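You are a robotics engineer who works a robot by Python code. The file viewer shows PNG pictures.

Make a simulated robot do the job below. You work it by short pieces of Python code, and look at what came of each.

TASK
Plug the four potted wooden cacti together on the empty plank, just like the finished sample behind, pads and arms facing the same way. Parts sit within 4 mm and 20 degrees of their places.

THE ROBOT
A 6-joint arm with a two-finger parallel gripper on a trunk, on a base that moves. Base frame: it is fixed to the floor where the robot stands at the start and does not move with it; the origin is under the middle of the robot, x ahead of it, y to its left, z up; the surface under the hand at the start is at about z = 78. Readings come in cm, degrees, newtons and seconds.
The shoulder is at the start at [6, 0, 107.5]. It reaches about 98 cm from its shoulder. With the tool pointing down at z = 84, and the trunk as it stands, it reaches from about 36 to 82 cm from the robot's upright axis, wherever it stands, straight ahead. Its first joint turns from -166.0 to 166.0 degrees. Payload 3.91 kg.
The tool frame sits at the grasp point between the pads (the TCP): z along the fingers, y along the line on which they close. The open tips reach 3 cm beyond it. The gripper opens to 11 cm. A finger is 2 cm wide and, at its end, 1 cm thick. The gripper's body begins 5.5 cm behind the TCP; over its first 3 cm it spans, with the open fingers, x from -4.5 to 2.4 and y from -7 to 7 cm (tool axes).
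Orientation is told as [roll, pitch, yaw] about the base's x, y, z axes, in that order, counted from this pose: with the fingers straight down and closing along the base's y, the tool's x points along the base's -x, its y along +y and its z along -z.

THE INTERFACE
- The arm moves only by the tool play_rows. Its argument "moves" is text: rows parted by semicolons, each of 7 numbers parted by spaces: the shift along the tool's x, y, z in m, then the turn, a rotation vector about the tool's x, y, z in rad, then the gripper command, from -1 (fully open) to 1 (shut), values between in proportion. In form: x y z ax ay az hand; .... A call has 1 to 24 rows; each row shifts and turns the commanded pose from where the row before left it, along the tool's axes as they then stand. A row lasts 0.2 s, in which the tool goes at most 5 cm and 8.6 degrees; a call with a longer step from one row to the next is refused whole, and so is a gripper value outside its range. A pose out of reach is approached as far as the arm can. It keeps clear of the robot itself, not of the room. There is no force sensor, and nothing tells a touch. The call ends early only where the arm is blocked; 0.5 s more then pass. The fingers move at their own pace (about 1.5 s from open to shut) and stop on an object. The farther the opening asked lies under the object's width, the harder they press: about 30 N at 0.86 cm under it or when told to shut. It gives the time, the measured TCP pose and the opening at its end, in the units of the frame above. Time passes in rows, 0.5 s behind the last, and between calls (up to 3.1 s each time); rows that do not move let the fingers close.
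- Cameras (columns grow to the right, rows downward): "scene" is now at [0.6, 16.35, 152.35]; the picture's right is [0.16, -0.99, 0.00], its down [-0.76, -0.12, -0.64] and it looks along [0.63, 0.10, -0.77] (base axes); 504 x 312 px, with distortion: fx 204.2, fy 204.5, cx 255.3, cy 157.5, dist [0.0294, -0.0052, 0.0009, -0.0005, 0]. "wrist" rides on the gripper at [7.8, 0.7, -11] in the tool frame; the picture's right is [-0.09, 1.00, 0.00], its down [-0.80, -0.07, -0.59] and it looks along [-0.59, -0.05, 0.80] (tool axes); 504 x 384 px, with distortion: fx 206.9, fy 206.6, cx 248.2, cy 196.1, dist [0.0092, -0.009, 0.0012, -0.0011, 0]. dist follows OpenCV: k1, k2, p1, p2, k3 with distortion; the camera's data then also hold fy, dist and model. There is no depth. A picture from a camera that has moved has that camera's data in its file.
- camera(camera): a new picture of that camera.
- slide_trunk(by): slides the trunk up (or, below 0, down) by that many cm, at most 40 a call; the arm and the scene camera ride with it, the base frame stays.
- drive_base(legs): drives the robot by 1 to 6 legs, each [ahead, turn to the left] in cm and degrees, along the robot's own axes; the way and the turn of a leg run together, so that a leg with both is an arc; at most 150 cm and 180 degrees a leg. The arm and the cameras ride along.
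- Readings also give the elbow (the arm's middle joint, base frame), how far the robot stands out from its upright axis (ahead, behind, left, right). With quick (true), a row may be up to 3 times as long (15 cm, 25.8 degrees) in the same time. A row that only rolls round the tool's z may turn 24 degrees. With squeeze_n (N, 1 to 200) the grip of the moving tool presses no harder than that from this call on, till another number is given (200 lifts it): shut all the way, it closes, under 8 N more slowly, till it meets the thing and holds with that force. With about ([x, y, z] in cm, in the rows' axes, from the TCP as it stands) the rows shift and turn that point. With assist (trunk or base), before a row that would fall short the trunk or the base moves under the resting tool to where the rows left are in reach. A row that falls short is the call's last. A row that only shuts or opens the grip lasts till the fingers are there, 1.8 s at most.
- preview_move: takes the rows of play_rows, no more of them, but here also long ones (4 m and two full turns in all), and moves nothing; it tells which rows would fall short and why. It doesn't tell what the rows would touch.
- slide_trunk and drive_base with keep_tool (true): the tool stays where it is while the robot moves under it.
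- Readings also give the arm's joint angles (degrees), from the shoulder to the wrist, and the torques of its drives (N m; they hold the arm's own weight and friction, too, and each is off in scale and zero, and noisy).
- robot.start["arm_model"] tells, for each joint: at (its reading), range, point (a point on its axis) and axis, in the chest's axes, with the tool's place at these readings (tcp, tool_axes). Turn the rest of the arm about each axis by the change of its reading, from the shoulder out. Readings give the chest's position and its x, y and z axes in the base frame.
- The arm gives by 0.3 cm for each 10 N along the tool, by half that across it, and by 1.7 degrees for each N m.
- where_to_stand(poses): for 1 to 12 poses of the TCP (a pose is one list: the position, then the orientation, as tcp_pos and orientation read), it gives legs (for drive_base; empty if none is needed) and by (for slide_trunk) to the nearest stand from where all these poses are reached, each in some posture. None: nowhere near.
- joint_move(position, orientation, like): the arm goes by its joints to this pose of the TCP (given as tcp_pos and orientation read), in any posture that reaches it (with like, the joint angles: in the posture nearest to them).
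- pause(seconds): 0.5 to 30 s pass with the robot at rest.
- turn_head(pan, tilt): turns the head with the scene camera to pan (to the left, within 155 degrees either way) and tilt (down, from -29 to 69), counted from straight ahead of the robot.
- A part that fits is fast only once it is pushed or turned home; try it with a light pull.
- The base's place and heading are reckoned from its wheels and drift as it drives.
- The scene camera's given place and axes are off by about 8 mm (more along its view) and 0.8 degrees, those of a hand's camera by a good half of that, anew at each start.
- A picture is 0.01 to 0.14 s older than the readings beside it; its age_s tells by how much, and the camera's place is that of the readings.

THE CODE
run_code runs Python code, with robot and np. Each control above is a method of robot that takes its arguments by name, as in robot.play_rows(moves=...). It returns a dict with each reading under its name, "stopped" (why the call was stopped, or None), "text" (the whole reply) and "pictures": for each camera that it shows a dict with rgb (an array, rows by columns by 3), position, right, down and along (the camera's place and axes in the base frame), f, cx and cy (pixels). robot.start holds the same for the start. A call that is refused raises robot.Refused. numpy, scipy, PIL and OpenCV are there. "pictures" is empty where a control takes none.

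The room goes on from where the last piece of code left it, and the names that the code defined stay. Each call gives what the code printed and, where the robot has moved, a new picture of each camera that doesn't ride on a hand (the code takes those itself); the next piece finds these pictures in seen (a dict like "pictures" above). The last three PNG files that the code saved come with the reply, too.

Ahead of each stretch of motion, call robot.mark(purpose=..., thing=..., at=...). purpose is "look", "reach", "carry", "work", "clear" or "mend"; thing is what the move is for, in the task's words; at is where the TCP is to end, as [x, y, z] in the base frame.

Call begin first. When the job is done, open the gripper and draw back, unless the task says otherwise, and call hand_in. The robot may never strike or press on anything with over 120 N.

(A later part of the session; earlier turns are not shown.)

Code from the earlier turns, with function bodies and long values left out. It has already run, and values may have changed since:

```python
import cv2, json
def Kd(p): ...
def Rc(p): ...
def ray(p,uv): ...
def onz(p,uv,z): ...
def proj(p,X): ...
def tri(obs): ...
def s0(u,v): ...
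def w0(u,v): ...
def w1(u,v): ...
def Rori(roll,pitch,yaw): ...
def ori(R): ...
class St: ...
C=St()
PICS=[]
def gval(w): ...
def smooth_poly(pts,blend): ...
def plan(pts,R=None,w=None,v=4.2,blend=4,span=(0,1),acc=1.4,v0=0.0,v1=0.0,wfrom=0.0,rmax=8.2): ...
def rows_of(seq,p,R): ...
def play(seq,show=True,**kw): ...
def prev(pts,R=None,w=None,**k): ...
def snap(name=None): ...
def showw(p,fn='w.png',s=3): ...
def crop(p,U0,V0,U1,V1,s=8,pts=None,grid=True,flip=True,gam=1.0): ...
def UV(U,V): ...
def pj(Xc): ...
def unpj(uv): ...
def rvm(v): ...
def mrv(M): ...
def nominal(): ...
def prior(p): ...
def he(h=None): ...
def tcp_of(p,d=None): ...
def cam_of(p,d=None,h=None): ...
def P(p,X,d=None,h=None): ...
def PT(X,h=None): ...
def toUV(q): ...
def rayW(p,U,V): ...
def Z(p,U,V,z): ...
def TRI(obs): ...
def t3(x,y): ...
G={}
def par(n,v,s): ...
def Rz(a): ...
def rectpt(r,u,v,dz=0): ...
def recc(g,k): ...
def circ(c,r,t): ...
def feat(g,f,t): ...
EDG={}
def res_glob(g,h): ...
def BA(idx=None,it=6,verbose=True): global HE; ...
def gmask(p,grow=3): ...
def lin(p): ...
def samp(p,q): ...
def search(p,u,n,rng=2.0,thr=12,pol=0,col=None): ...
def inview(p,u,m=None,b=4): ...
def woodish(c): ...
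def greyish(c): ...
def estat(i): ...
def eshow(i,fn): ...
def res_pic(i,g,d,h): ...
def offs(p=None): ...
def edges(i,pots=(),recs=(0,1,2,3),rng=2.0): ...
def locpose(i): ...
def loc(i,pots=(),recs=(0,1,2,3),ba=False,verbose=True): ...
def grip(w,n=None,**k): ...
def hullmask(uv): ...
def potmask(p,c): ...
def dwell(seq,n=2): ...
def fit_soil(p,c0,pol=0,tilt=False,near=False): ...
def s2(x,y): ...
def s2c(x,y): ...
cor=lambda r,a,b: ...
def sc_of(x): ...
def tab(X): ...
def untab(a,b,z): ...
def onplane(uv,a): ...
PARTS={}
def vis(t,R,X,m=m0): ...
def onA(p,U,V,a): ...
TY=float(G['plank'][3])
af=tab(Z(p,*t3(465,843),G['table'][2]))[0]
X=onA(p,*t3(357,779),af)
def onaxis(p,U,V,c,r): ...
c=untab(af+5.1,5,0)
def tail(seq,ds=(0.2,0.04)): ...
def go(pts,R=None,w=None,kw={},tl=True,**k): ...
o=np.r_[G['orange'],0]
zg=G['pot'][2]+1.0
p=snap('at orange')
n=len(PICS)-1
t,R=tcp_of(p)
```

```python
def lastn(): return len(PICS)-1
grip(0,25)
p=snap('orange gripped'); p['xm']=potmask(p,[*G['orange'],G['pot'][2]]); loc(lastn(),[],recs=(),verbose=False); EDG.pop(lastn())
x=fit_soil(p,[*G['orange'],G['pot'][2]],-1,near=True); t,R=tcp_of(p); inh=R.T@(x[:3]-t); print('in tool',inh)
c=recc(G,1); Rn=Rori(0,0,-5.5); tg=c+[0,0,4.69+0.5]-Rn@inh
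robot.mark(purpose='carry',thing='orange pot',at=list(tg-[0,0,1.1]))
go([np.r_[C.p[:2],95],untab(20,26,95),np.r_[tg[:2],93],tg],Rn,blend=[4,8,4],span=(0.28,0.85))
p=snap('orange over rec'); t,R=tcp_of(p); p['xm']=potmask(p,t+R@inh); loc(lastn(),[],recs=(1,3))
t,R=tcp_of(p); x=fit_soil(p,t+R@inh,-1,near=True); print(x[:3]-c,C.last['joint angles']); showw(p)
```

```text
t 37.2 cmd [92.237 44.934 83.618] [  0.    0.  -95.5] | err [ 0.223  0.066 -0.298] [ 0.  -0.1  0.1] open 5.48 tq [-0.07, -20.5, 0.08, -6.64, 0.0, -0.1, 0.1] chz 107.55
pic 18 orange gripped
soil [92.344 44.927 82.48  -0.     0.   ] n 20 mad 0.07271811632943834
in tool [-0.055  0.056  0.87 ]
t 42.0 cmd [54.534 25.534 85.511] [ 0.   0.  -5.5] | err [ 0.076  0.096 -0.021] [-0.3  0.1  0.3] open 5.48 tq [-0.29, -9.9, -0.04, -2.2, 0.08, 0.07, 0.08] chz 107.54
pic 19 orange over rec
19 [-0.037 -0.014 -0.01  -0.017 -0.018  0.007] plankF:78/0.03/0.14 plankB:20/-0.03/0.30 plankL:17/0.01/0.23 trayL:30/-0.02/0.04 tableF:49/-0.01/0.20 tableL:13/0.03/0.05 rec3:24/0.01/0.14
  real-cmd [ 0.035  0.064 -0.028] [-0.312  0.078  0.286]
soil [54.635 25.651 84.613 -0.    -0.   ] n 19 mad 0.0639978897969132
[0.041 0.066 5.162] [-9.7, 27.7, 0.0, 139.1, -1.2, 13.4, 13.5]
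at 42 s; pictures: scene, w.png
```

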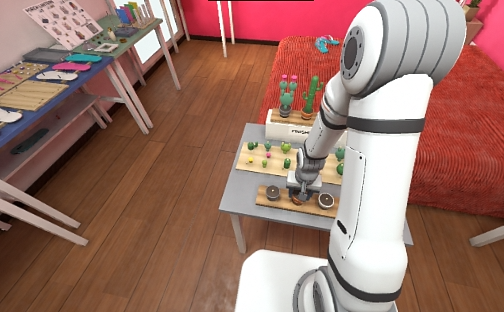

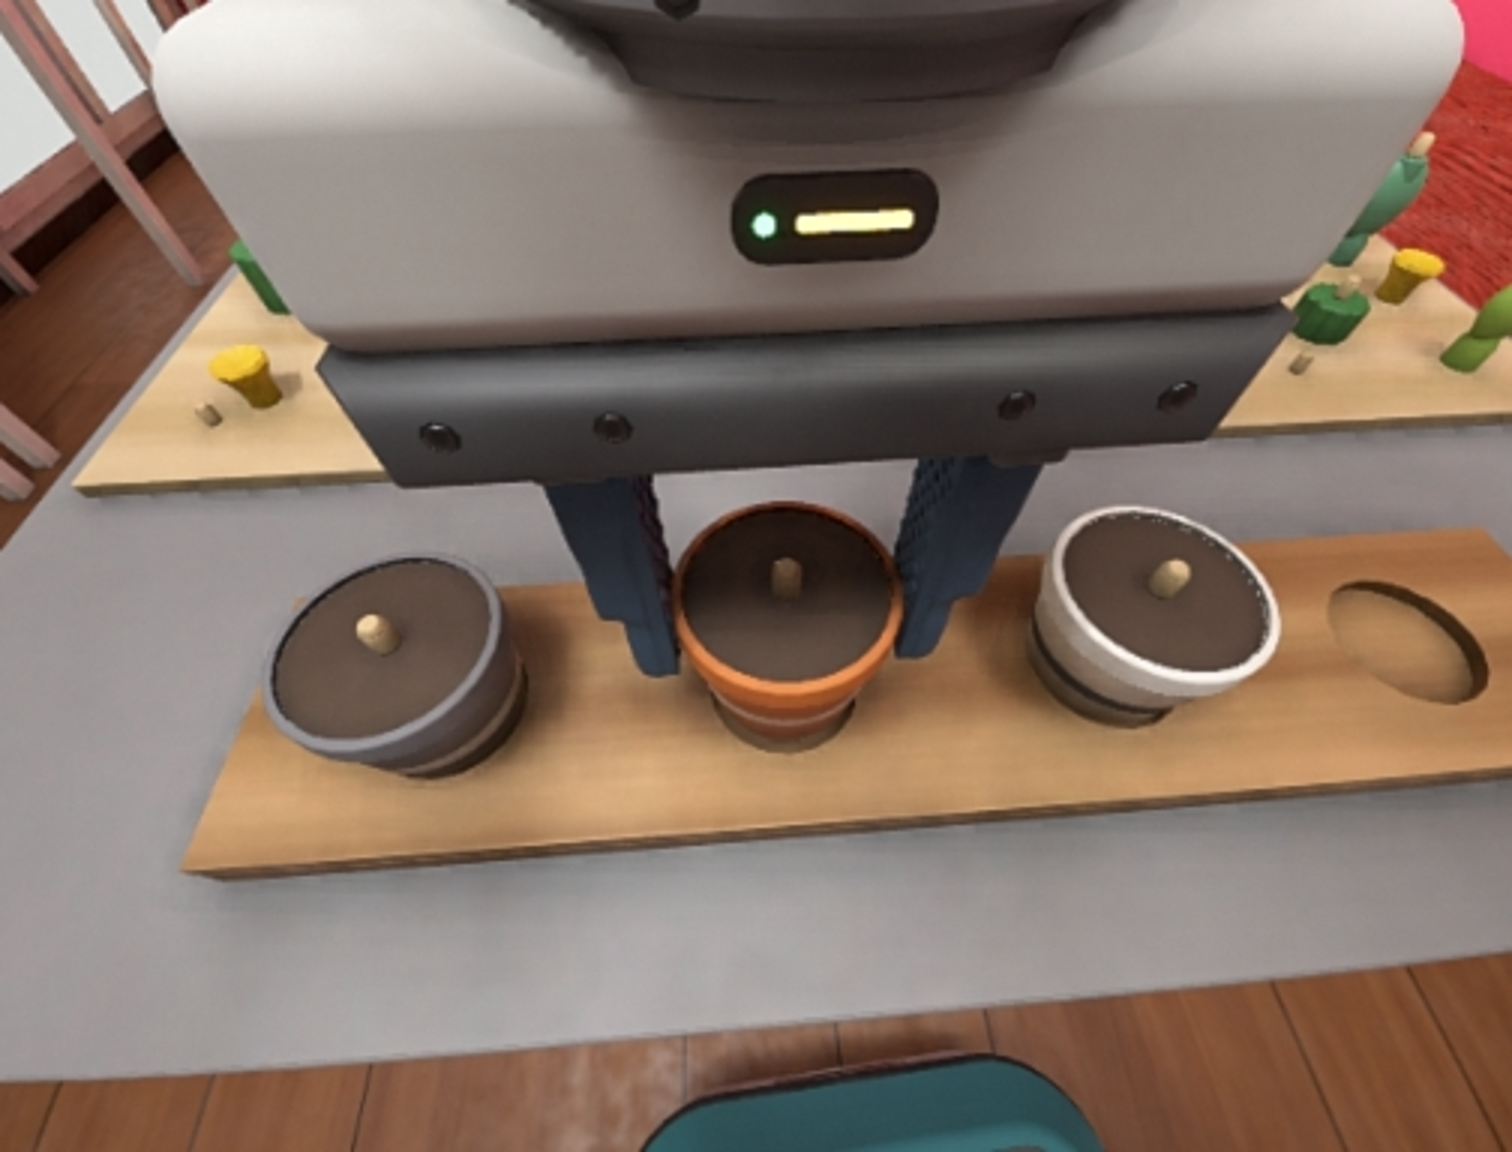

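```python
p0=C.p.copy(); d=np.array([-0.04,-0.06,0])
play([(p0+d+[0,0,-z],C.R,1) for z in(0.4,0.9,1.2,1.28)])
p=snap('orange set'); t,R=tcp_of(p); p['xm']=potmask(p,t+R@inh); loc(lastn(),[],recs=(3,))
t,R=tcp_of(p); x=fit_soil(p,t+R@inh,-1,near=True); print(x[:3]-c,C.last['joint angles'])
assert abs(x[2]-c[2]-4.05)<0.15
robot.mark(purpose='clear',thing='orange pot',at=list(C.p+[0,0,6]))
grip(7.2)
robot.mark(purpose='reach',thing='blue pot',at=[85.4,-10.6,83.5])
go([C.p+[0,0,10],untab(17,-21,98)],Rori(0,0,84.5),blend=7,span=(0.15,1))
p=snap('to blue'); showw(p)
loc(lastn(),[],recs=(3,),ba=True)
```

```text
t 43.0 cmd [54.494 25.474 84.231] [ 0.   0.  -5.5] | err [0.206 0.006 0.209] [-0.2  0.1  0.2] open 5.48 tq [0.49, -8.79, 0.43, -1.55, 0.01, -0.3, 0.07] chz 107.56
pic 20 orange set
20 [-0.054  0.018 -0.098 -0.06  -0.041  0.036] plankF:75/0.01/0.13 plankB:18/0.01/0.18 plankL:19/0.03/0.39 trayF:13/-0.02/0.11 trayL:30/-0.04/0.07 tableF:47/-0.02/0.18 tableL:12/0.01/0.05 rec3:23/-0.02/0.13
  real-cmd [ 0.115 -0.021  0.115] [-0.176  0.073  0.254]
soil [54.672 25.505 83.476  0.    -0.   ] n 19 mad 0.056882242927827405
[ 0.078 -0.08   4.026] [-9.5, 29.7, 0.0, 139.0, -1.0, 11.4, 13.0]
t 43.8 cmd [54.494 25.474 84.231] [ 0.   0.  -5.5] | err [0.126 0.146 0.039] [-0.2  0.1  0.2] open 7.18 tq [0.12, -11.31, 0.48, -1.77, -0.03, 0.14, 0.02] chz 107.54
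t 47.4 cmd [69.056 -1.917 98.   ] [ 0.   0.  84.5] | err [-0.036  0.177  0.17 ] [0.2 0.5 0.1] open 7.18 tq [-0.25, -13.09, 0.47, -5.62, -0.05, 0.04, 0.13] chz 107.54
pic 21 to blue
cost 334.9 HE [ 0.396  0.305 -0.507 -0.301  0.083 -0.57 ] sd [0.024 0.019 0.07  0.028 0.032 0.04 ]
  plank [54.113 20.606 79.484 -5.435  4.199 21.004] [0.021 0.019 0.071 0.033 0.003 0.012]
  tray [73.259 18.781 78.652 -5.407  8.24  32.979] [0.023 0.022 0.071 0.036 0.007 0.019]
  table [71.159 18.972 77.827 -5.432 25.592 34.961] [0.137 0.026 0.072 0.033 0.136 0.022]
  rec [-0.     0.003 10.006  2.26 ] [0.003 0.004 0.006 0.002]
  pot [ 2.531  2.72  82.509] [0.005 0.3   0.073]
  white [56.234 -7.575] [0.029 0.028]
  grey [58.942 49.836] [0.028 0.025]
  ft [0.961 3.006 0.071] [0.03  0.03  0.027]
  orange [92.28  44.928] [0.033 0.033]
  blue [ 85.7 -10.7] [1. 1.]
21 [ 0.008 -0.03   0.033  0.007 -0.05  -0.005] plankF:37/0.05/0.18 plankB:19/-0.03/0.11 trayF:34/-0.10/0.14 trayB:30/-0.03/0.23 trayR:17/-0.05/0.11 tableF:42/-0.07/0.14 rec3:12/0.06/0.14
  real-cmd [0.099 0.221 0.128] [-0.393  0.196  0.104]
at 47 s; pictures: scene, w.png
```

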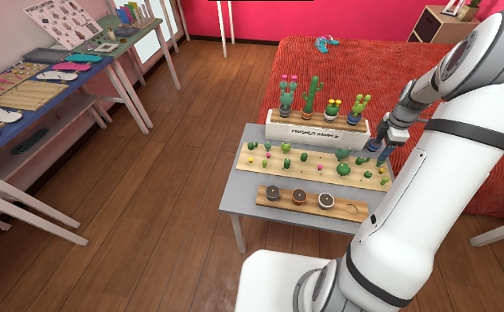

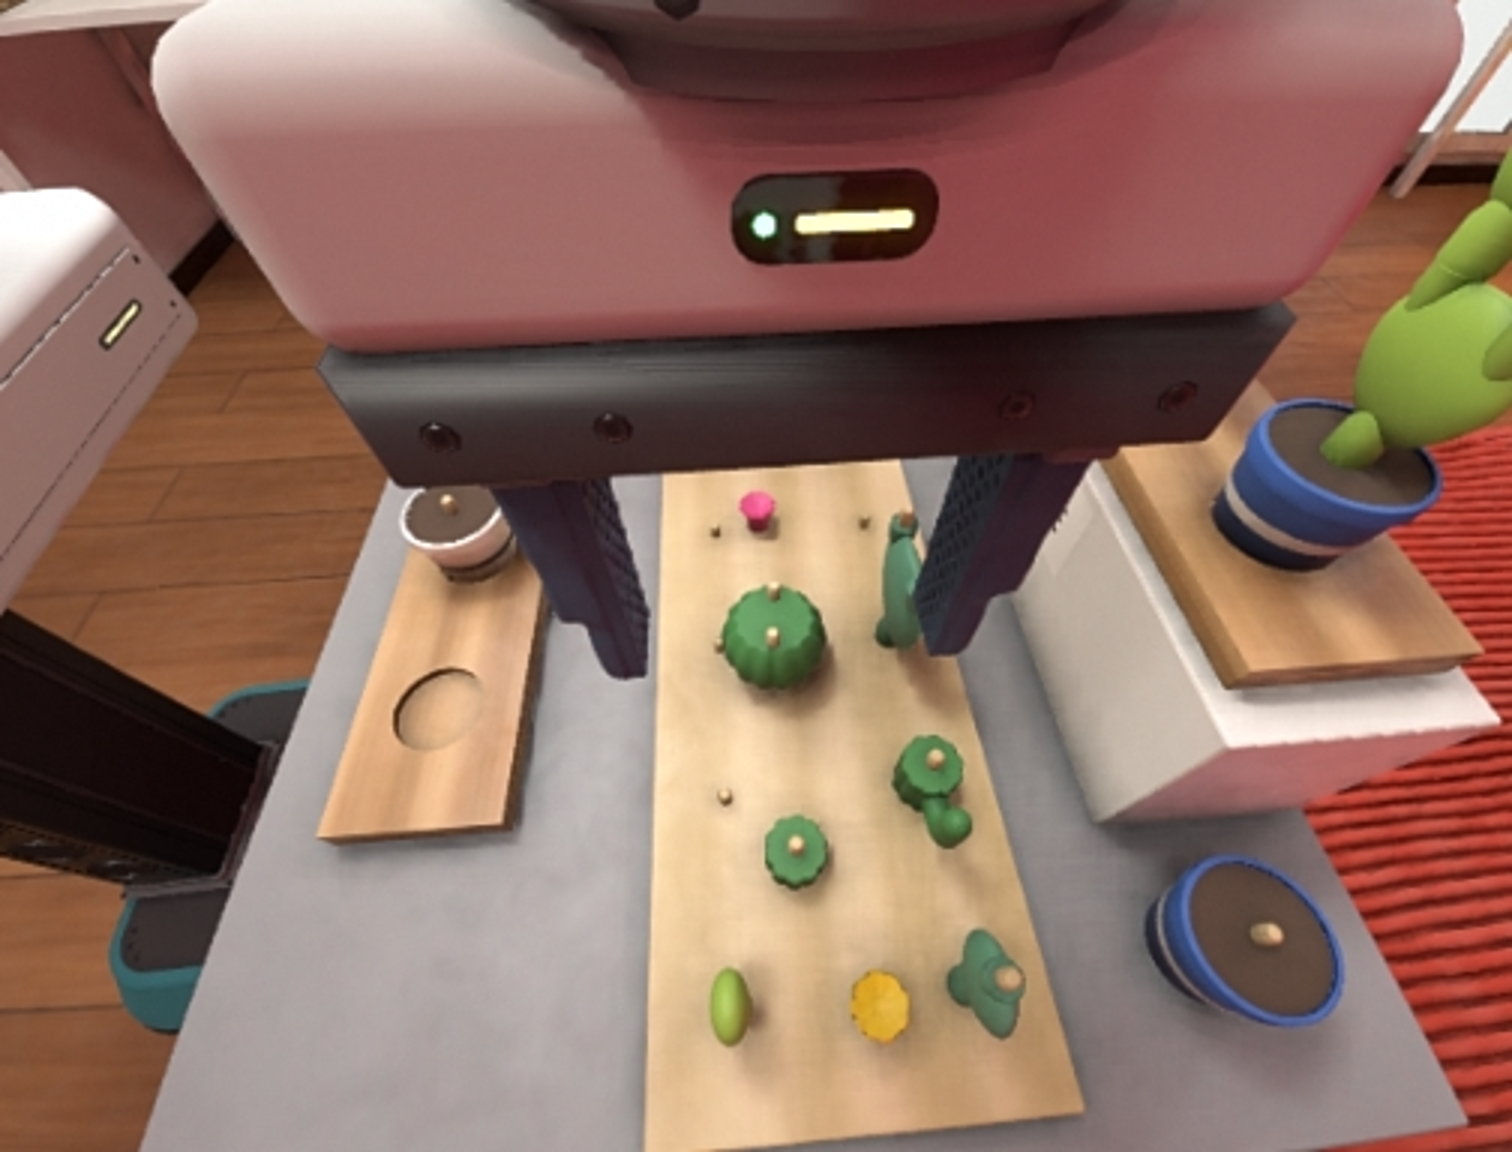

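```python
p=PICS[21]
x=fit_soil(p,Z(p,*t3(1259,936),G['pot'][2]),0); print(tab(x[:3]))
par('blue',x[:2],1)
print('box',tab(Z(p,*t3(1098,822),G['table'][2])))
o=np.r_[G['blue'],0]; zg=G['pot'][2]+1.0
go([o+[-2,-0.3,96.5],o+[0,0,91],o+[0,0,zg+0.1]],None,7.2,blend=[6,2],acc=1.2,v=3.8)
p=snap('at blue'); showw(p); n=lastn()
loc(n,['blue'],recs=(),ba=False)
t,R=tcp_of(p); print('in tool',R.T@(np.r_[G['blue'],G['pot'][2]]-t),C.last['joint angles'])
```

```text
soil [ 85.788 -10.626  82.515  -0.     -0.   ] n 48 mad 0.10882924313869877
[ 34.489 -28.094  82.515]
box [ 32.371 -22.773  77.827]
t 50.3 cmd [ 85.788 -10.626  83.609] [ 0.   0.  84.5] | err [-0.048 -0.074 -0.019] [-0.1  0.2 -0. ] open 7.18 tq [-0.15, -20.57, 0.42, -6.03, 0.0, -0.11, 0.21] chz 107.54
pic 22 at blue
22 [0.059 0.017 0.057 0.051 0.013 0.037] plankB:37/-0.01/0.06 trayF:22/-0.03/0.06 soilblue:39/-0.02/0.12
  real-cmd [ 0.079  0.08  -0.027] [-0.16  -0.009  0.087]
in tool [0.084 0.072 1.074] [23.6, 67.6, 0.0, 52.3, -0.2, 59.9, -110.8]
at 50 s; pictures: scene, w.png
```

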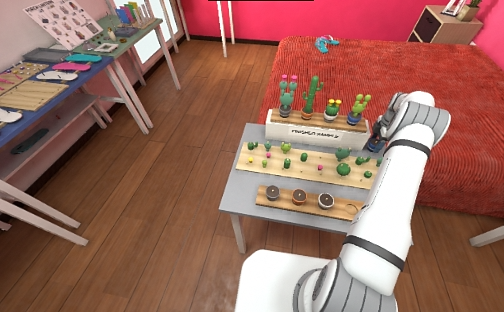

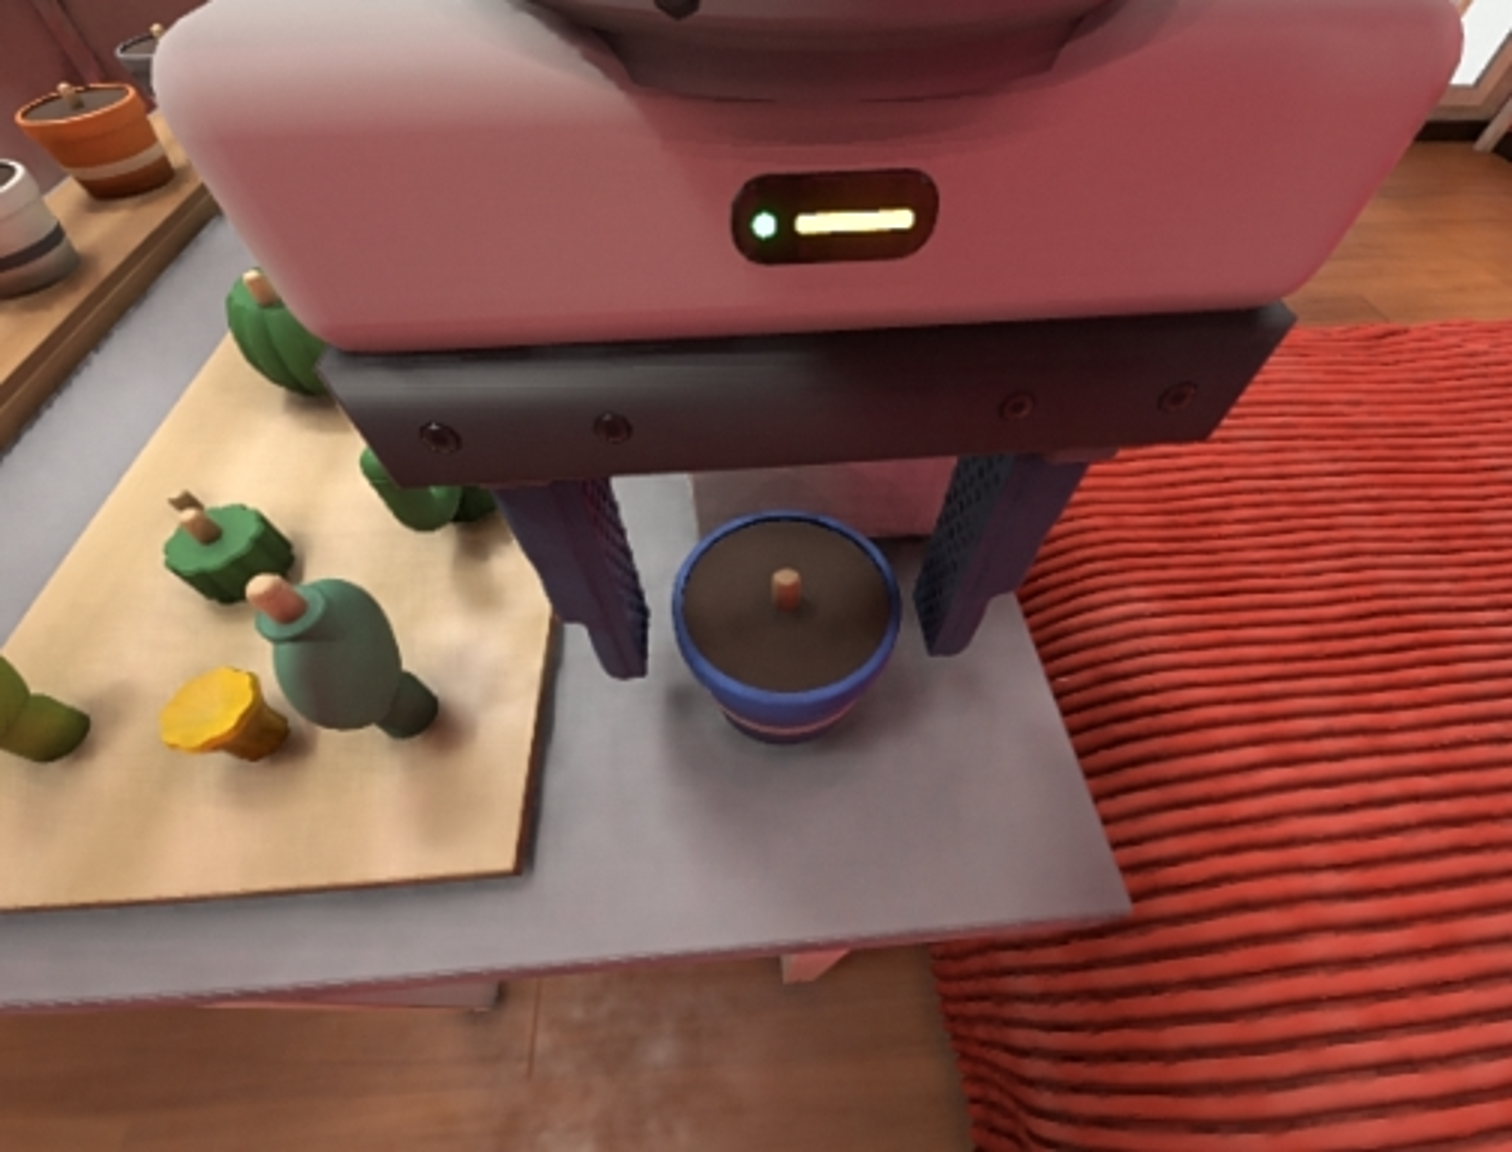

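```python
grip(0,25)
p=snap('blue gripped'); p['xm']=potmask(p,[*G['blue'],G['pot'][2]]); p['d']=PICS[22]['d'].copy(); 
t,R=tcp_of(PICS[22]); p['pr']=PICS[22]['pr']
x=fit_soil(p,[*G['blue'],G['pot'][2]],[-.3,0,.95],near=True); inh=R.T@(x[:3]-t); print('in tool',inh)
c=recc(G,3); Rn=C.R; tg=c+[0,0,4.69+0.5]-Rn@inh-[0.08,0.06,0]
robot.mark(purpose='carry',thing='blue pot',at=list(tg-[0,0,1.1]))
go([np.r_[C.p[:2],94.5],untab(20,-26,94.5),np.r_[tg[:2],92],tg],Rn,blend=[3,8,4])
p=snap('blue over rec'); t,R=tcp_of(p); p['xm']=potmask(p,t+R@inh); loc(lastn(),[],recs=(3,))
t,R=tcp_of(p); x=fit_soil(p,t+R@inh,[-.3,0,.95],near=True); print(x[:3]-c,C.last['joint angles']); eshow(lastn(),'a.png')
```

```text
t 51.5 cmd [ 85.788 -10.626  83.609] [ 0.   0.  84.5] | err [0.012 0.076 0.031] [-0.1  0.2 -0. ] open 5.43 tq [0.39, -20.05, 0.28, -5.39, 0.05, 0.09, 0.09] chz 107.55
pic 23 blue gripped
soil [ 85.786 -10.747  82.508   0.     -0.   ] n 19 mad 0.05152365687381369
in tool [0.204 0.062 1.075]
t 55.3 cmd [52.693  5.805 85.75 ] [ 0.   0.  84.5] | err [ 0.157  0.065 -0.03 ] [-0.1  0.2 -0. ] open 5.43 tq [-0.18, -10.88, 0.59, -2.2, -0.07, 0.0, 0.05] chz 107.54
pic 24 blue over rec
24 [-0.043 -0.076  0.039 -0.008  0.04   0.032] plankF:13/0.03/0.09 plankB:8/-0.03/0.14 trayF:16/-0.02/0.06 trayB:13/0.02/0.06 tableF:21/-0.09/0.15 rec3:4/-0.04/0.08
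  real-cmd [0.174 0.092 0.022] [-0.207 -0.007  0.083]
soil [52.786  5.694 84.696  0.    -0.   ] n 19 mad 0.05750912848253713
[0.095 0.026 5.211] [23.3, 28.1, 0.0, 136.7, -0.6, 15.0, -109.9]
at 55 s; pictures: scene, a.png
```

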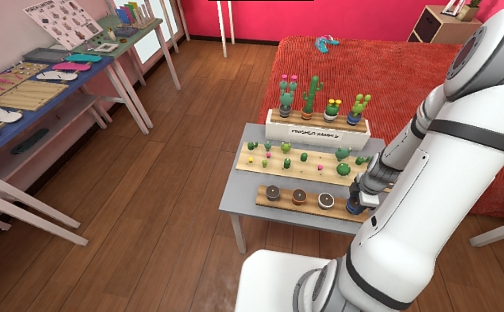

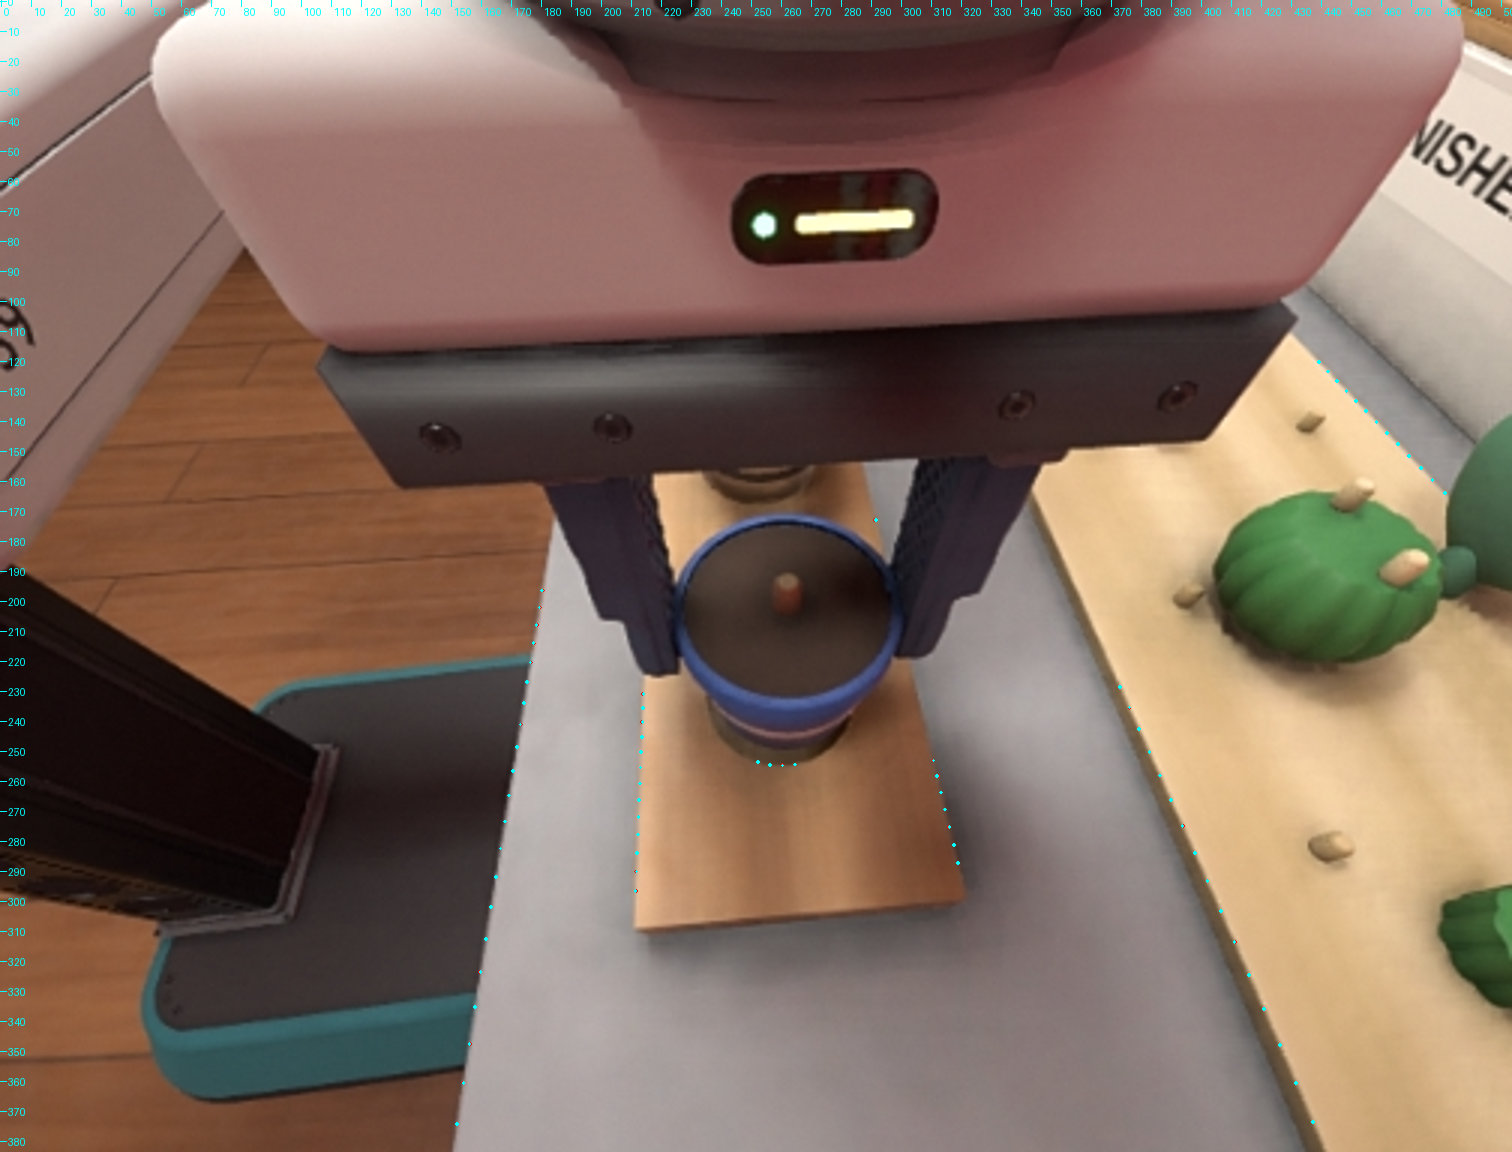

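```python
p0=C.p.copy(); d=np.array([-0.11,-0.03,0])
play([(p0+d+[0,0,-z],C.R,1) for z in(0.4,0.9,1.2,1.28)])
p=snap('blue set'); t,R=tcp_of(p); p['xm']=potmask(p,t+R@inh); loc(lastn(),[],recs=(3,))
t,R=tcp_of(p); x=fit_soil(p,t+R@inh,[-.3,0,.95],near=True); print(x[:3]-c,C.last['joint angles'])
crop(PICS[22],40,165,165,265,12).save('a.png'); crop(PICS[17],370,100,504,245,10).save('b.png'); crop(PICS[6],355,105,504,235,10).save('c.png')
```

```text
t 56.2 cmd [52.583  5.775 84.47 ] [ 0.   0.  84.5] | err [ 0.197 -0.075  0.26 ] [-0.1  0.2 -0. ] open 5.43 tq [-0.18, -9.47, 0.13, -1.41, -0.07, -0.05, 0.1] chz 107.55
pic 25 blue set
25 [-0.083  0.008 -0.035  0.02   0.041  0.064] plankF:12/-0.04/0.10 plankB:10/-0.01/0.09 trayF:21/-0.04/0.08 trayB:15/0.01/0.04 tableF:20/0.03/0.15
  real-cmd [0.134 0.061 0.187] [-0.173  0.013  0.081]
soil [52.635  5.633 83.581  0.    -0.   ] n 19 mad 0.062447984614046756
[-0.056 -0.034  4.097] [23.6, 30.0, 0.0, 136.7, -0.5, 13.1, -110.4]
at 56 s; pictures: scene, a.png, b.png, c.png
```

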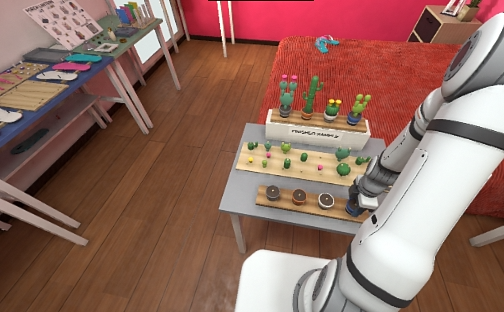

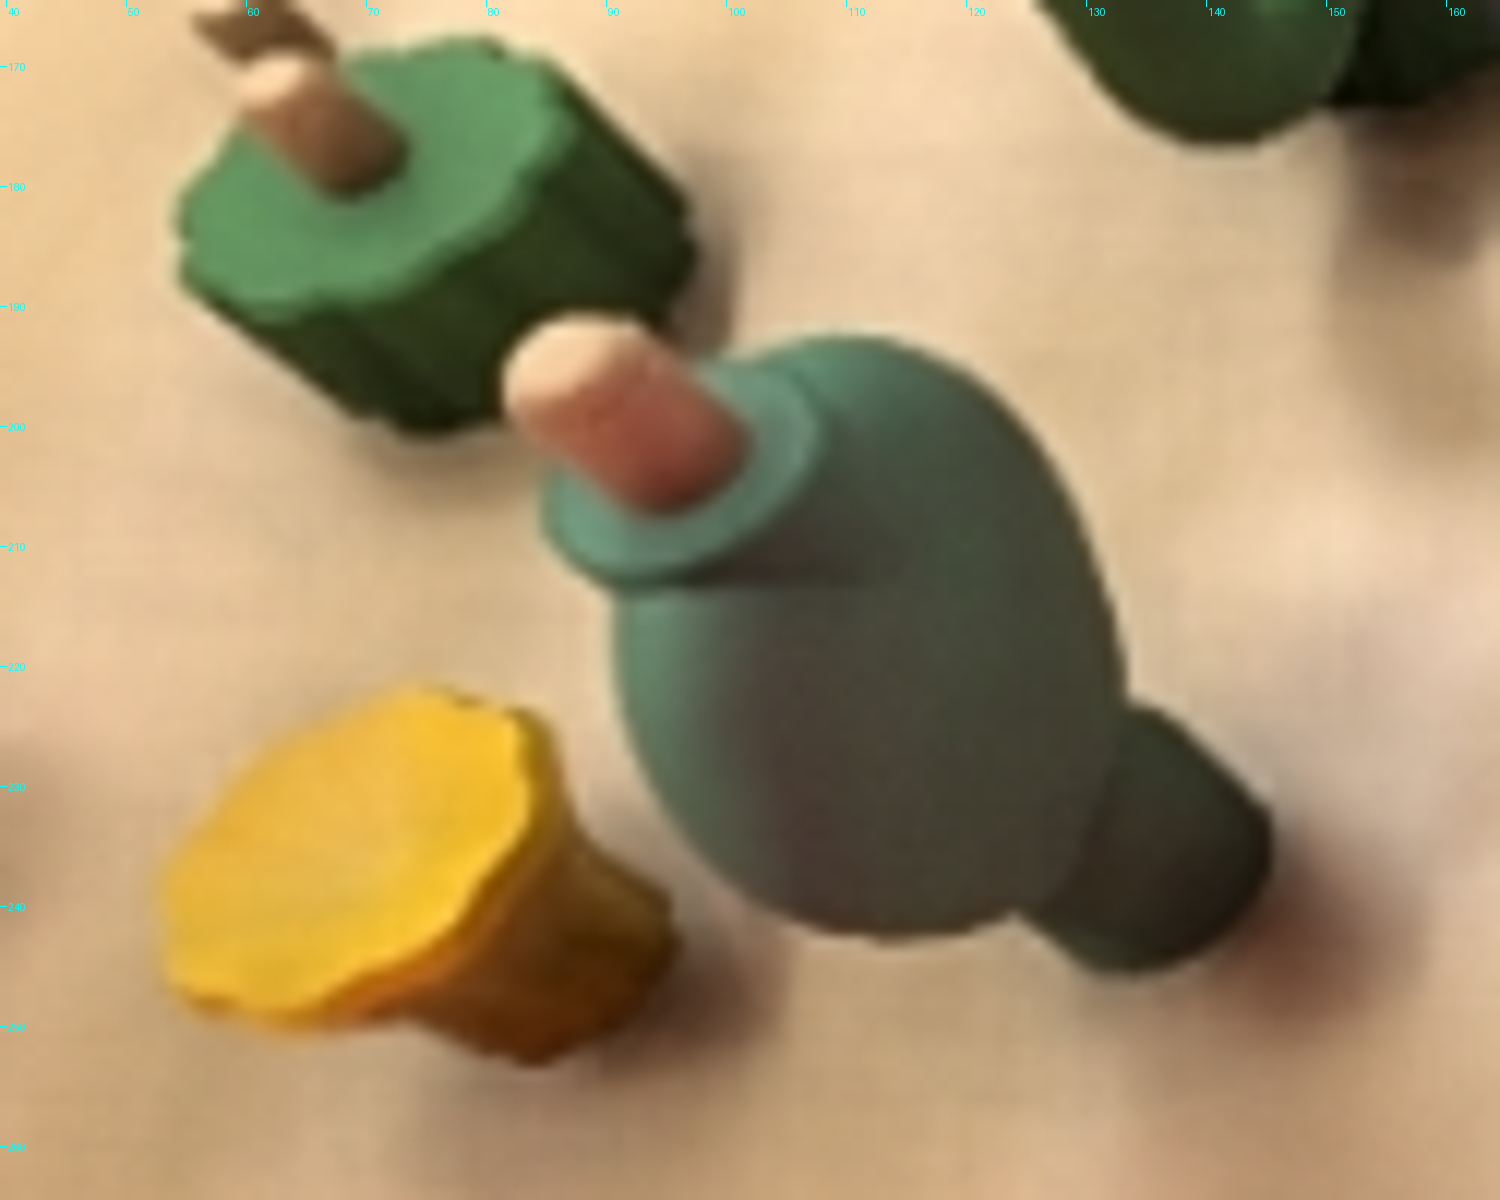

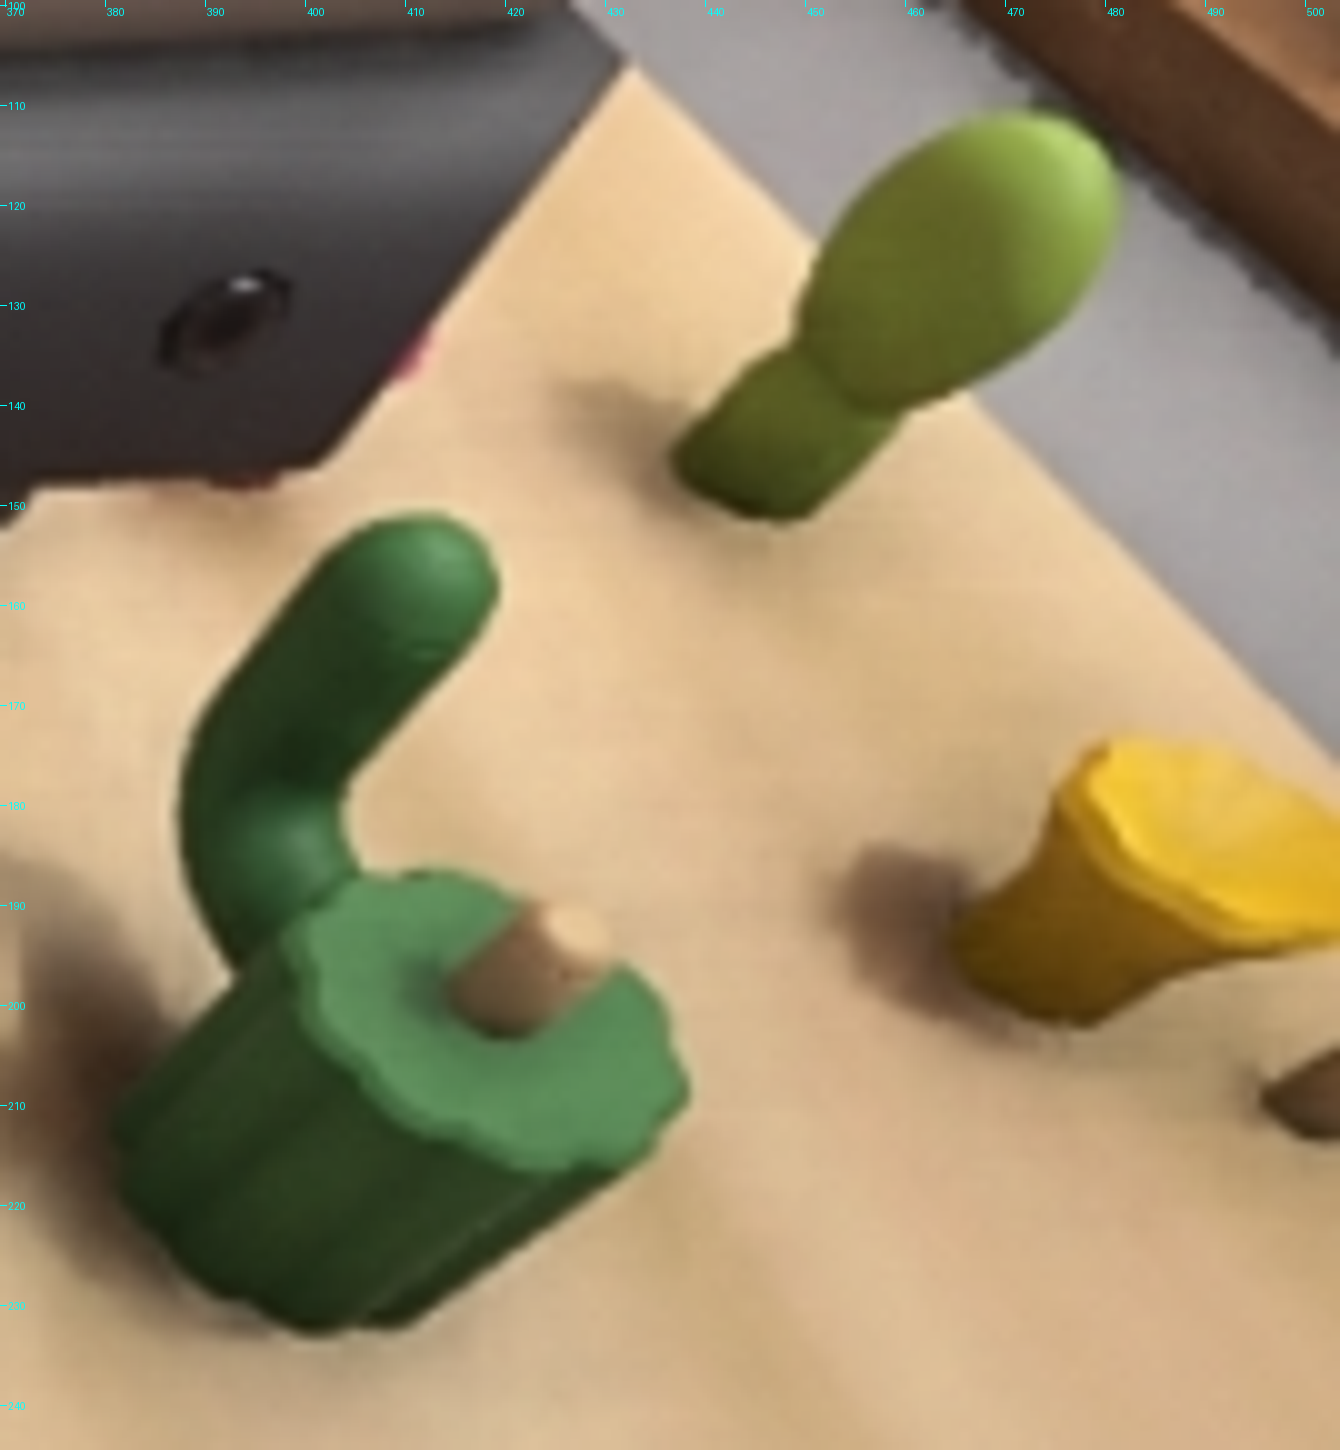

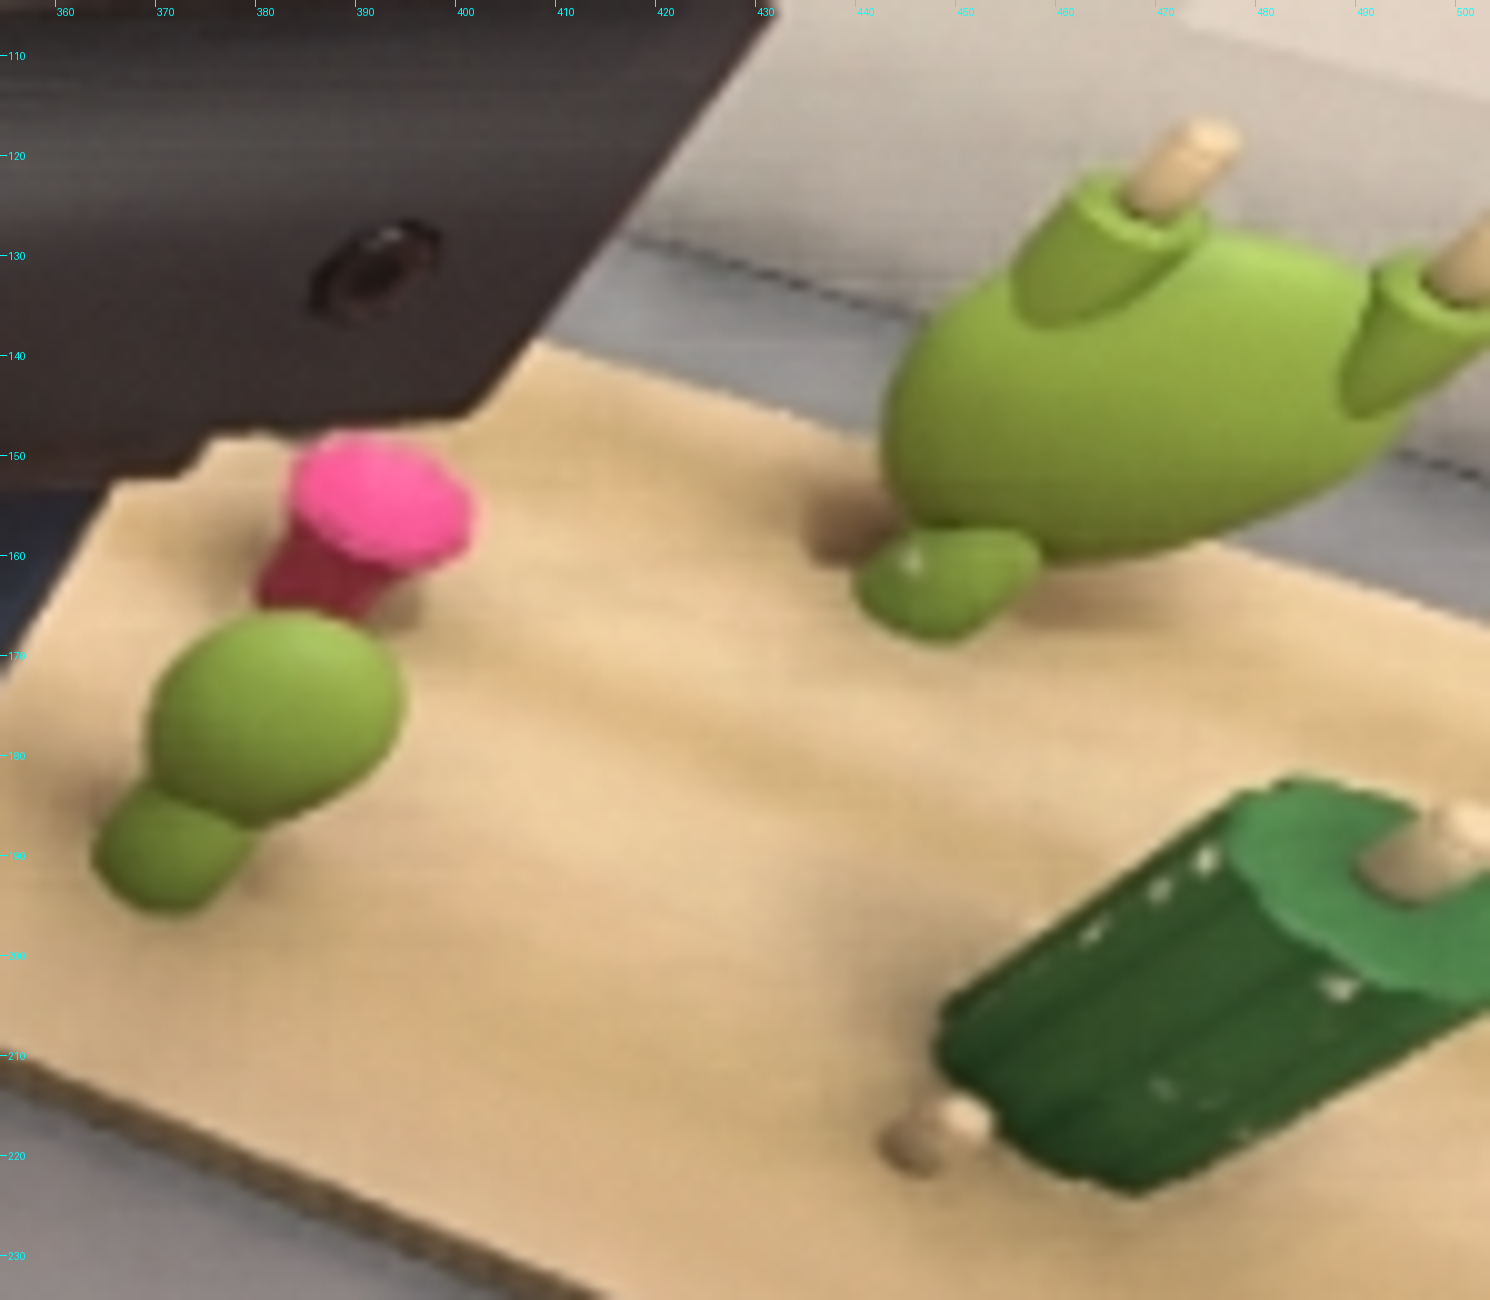

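```python
from scipy.spatial import ConvexHull
AN=np.linspace(0,2*np.pi,48,endpoint=False); CS,SN=np.cos(AN),np.sin(AN)
_k=np.arange(2500)+.5; _z=1-2*_k/2500; _a=np.pi*(1+5**.5)*_k; SPH=np.c_[np.sqrt(1-_z**2)*np.cos(_a),np.sqrt(1-_z**2)*np.sin(_a),_z]
SPS=SPH[::4]
def rev(prof,y=0): 
    pr=np.array(prof,float); return np.c_[np.outer(pr[:,0],CS).ravel(),np.outer(pr[:,0],SN).ravel()+y,np.repeat(pr[:,1],48)]
def ell(c,r,S=SPH): return np.array(c)+S*np.array(r)
def peg(q,z,y=0): return rev([(q[0],z),(q[0],z+q[1]-0.12),(q[0]-0.1,z+q[1])],y)
# each shape: list of (kind, cloud-maker); kinds: b body, p peg, o occluder only, s soil
SHP={
 'seg':lambda s,q:[('b',lambda:rev([(s[0]-.08,0),(s[0],.1),(s[0],s[1]-.1),(s[0]-.08,s[1])])),('p',lambda:peg(q,s[1]))],
 'arm':lambda s,q:[('b',lambda:rev([(s[0]-.08,0),(s[0],.1),(s[0],s[1]-.1),(s[0]-.08,s[1])])),('p',lambda:peg(q,s[1])),
      ('b',lambda:np.r_[ell([0,-s[2],s[3]],[s[4]]*3,SPS),ell([0,-s[2],2.5],[s[4]]*3,SPS)]),('o',lambda:np.r_[ell([0,-s[2],2.4],[.7]*3,SPS),ell([0,-s[2]+.5,1.5],[.7]*3,SPS),ell([0,-1,1.3],[.7]*3,SPS)])],
 'top':lambda s,q:[('b',lambda:rev([(s[0]-.08,0),(s[0],.1)]+[(s[0]*np.cos(a),s[1]-s[2]+s[2]*np.sin(a)) for a in np.linspace(0,1.57,12)]))],
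 'big':lambda s,q:[('b',lambda:ell([0,0,s[3]],s[:3])),('b',lambda:rev([(s[4]-.08,0),(s[4],.6),(s[4]-.03,1.1),(s[4]-.25,1.9)]))]+
      [('b',(lambda y:lambda:rev([(s[7],s[6]),(s[7],s[6]-1.0),(s[7]-.2,s[6]-2)],y))(k*s[5])) for k in(1,-1)]+[('p',(lambda y:lambda:peg(q,s[6],y))(k*s[5])) for k in(1,-1)],
 'sml':lambda s,q:[('b',lambda:ell([0,0,s[3]],s[:3])),('b',lambda:rev([(s[4]-.08,0),(s[4],.6),(s[4]-.03,1.1),(s[4]-.25,1.9)]))],
 'smp':lambda s,q:[('b',lambda:ell([0,0,s[3]],s[:3])),('b',lambda:rev([(s[4]-.08,0),(s[4],.6),(s[4]-.03,1.1),(s[4]-.25,1.9)])),('b',lambda:rev([(s[6],s[5]),(s[6]-.1,s[5]-.8)])),('p',lambda:peg(q,s[5]))],
 'flo':lambda s,q:[('b',lambda:rev([(s[0]-.05,s[1]),(s[0],s[1]-.1),(s[0]-.03,s[1]-.3),(s[2],s[3])])),('b',lambda:rev([(s[2]-.03,0),(s[2],s[3])]))],
 'bar':lambda s,q:[('b',lambda:rev([(s[3],0)]+[(s[0]*np.sqrt(1-u*u*s[5]),s[1]*(.5+.5*u)) for u in np.linspace(-.85,.85,11)]+[(s[4],s[1])]))]+[('p',(lambda y:lambda:peg(q,s[1],y))(k*s[2])) for k in(1,-1)],
 'pot':lambda s,q:[('o',lambda:rev([(2.05,0),(2.8,s[0]-1),(2.8,s[0])])),('p',lambda:peg(q,s[0])),('s',lambda:rev([(s[1],s[0])]))],
 'tpeg':lambda s,q:[('p',lambda:peg(s,0))]}
V={}; VP={}
def var(k,v,s): V[k]=np.array(v,float); VP[k]=(np.array(v,float),np.ones(len(v))*np.array(s,float))
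var('peg',[0.35,0.9],[.05,.2])
SHAPE={}
def shape(n,t,v,s): SHAPE[n]=t; var('s_'+n,v,s)
shape('tall','seg',[1.3,4.2],[.1,.4]); shape('short','seg',[1.3,1.9],[.1,.4]); shape('armA','arm',[1.3,3.0,2.9,4.0,.55],[.1,.3,.3,.5,.1]); shape('armB','arm',[1.3,3.0,2.9,4.0,.55],[.1,.3,.3,.5,.1])
shape('top','top',[1.3,3.9,1.3],[.1,.5,.4])
shape('tealB','big',[.8,2.8,3.3,4.3,.75,1.95,7.6,.66],[.2,.3,.4,.4,.08,.2,.4,.06]); shape('limeB','big',[.7,2.3,2.6,3.6,.75,1.6,6.2,.66],[.2,.3,.4,.4,.08,.2,.4,.06])
shape('lime','sml',[.55,1.2,1.6,2.9,.7],[.15,.2,.3,.3,.08]); shape('teal','smp',[.65,1.6,2.1,3.3,.72,5.5,.66],[.15,.2,.3,.3,.08,.4,.06])
shape('yel','flo',[1.07,2.2,.68,1.1],[.1,.3,.06,.3]); shape('pink','flo',[1.07,2.2,.68,1.1],[.1,.3,.06,.3])
shape('barrel','bar',[2.5,4.0,1.4,1.5,1.6,.62],[.2,.4,.2,.3,.3,.1]); shape('pot','pot',[4.685,2.531],[.01,.01]); shape('tpeg','tpeg',[.3,.8],[.06,.2])
ZT=G['tray'][2]; TY=float(G['plank'][3])
SOF={}; STATE={}
for n,s in dict(armA='armA',tealA='teal',limeB='limeB',top='top',tealB='tealB',armB='armB',tealC='teal',yelA='yel',pinkA='pink',limeA='lime',tall='tall',pinkB='pink',barrel='barrel',short='short',yelB='yel',limeC='lime').items():
    SOF[n]=s; STATE[n]=n+'0'; a,b=tab(PARTS[n])[:2]
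    var(n+'0',[*untab(a,b,ZT),TY,0,0],[1,1,.02,5 if SHAPE[s] in('arm','big','sml','smp','bar') else .01,.01,.01])
def Rpose(v): return rvm([v[4],v[5],0])@Rz(v[3])
def clouds(s,sv=None,q=None): return SHP[SHAPE[s]](V['s_'+s] if sv is None else sv,V['peg'] if q is None else q)
def wcl(s,v): R=Rpose(v); return [(k,v[:3]+f()@R.T) for k,f in clouds(s)]
def outline(p,X,step=1.5):
    o,R=cam_of(p); Xc=(X-o)@R
    if Xc[:,2].min()<2.5 or (np.hypot(Xc[:,0],Xc[:,1])/Xc[:,2]).max()>2.1: return None
    u=pj(Xc)
    if u[:,0].max()<0 or u[:,0].min()>503 or u[:,1].max()<0 or u[:,1].min()>383: return None
    h=ConvexHull(u).vertices; h2=np.roll(h,-1); e=u[h2]-u[h]; L=np.linalg.norm(e,axis=1); d=np.r_[0,np.cumsum(L)]
    s=np.linspace(0,d[-1],max(8,int(d[-1]/step)),endpoint=False); k=np.searchsorted(d,s,'right')-1; w=(s-d[k])/L[k]
    pt=u[h[k]]+e[k]*w[:,None]; tg=np.roll(pt,-1,0)-np.roll(pt,1,0); tg/=np.linalg.norm(tg,axis=1)[:,None]
    return dict(i=h[k],j=h2[k],w=w,u=pt,n=np.c_[tg[:,1],-tg[:,0]],poly=u[h].astype(np.float32),dep=np.linalg.norm(Xc.mean(0)))
def inside(poly,u): return np.array([cv2.pointPolygonTest(poly,(float(a),float(b)),True) for a,b in u])
def scene_outl(p):
    out=[]
    for n,k in p['state'].items():
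        for j,(kind,X) in enumerate(wcl(SOF[n],V[k])):
            o=outline(p,X)
            if o is not None: o.update(obj=n,key=k,prim=j,kind=kind,odep=np.linalg.norm(V[k][:2]-cam_of(p)[0][:2])); out.append(o)
    return out
for i,p in enumerate(PICS): p['state']=dict(STATE)
def oshow(i,box=(0,0,504,384),s=3,meas=False):
    p=PICS[i]; pts=[(o['u'],'cyan') for o in scene_outl(p) if o['kind']!='o']
    if meas: pts+=[(m[4],'red') for m in OE.get(i,[])]
    return crop(p,*box,s,pts=pts)
oshow(16,(175,150,295,345),6).save('a.png'); oshow(21,(220,150,360,360),6).save('b.png'); oshow(0,(80,185,400,280),5).save('c.png')
```

```text
at 56 s; pictures: a.png, b.png, c.png
```

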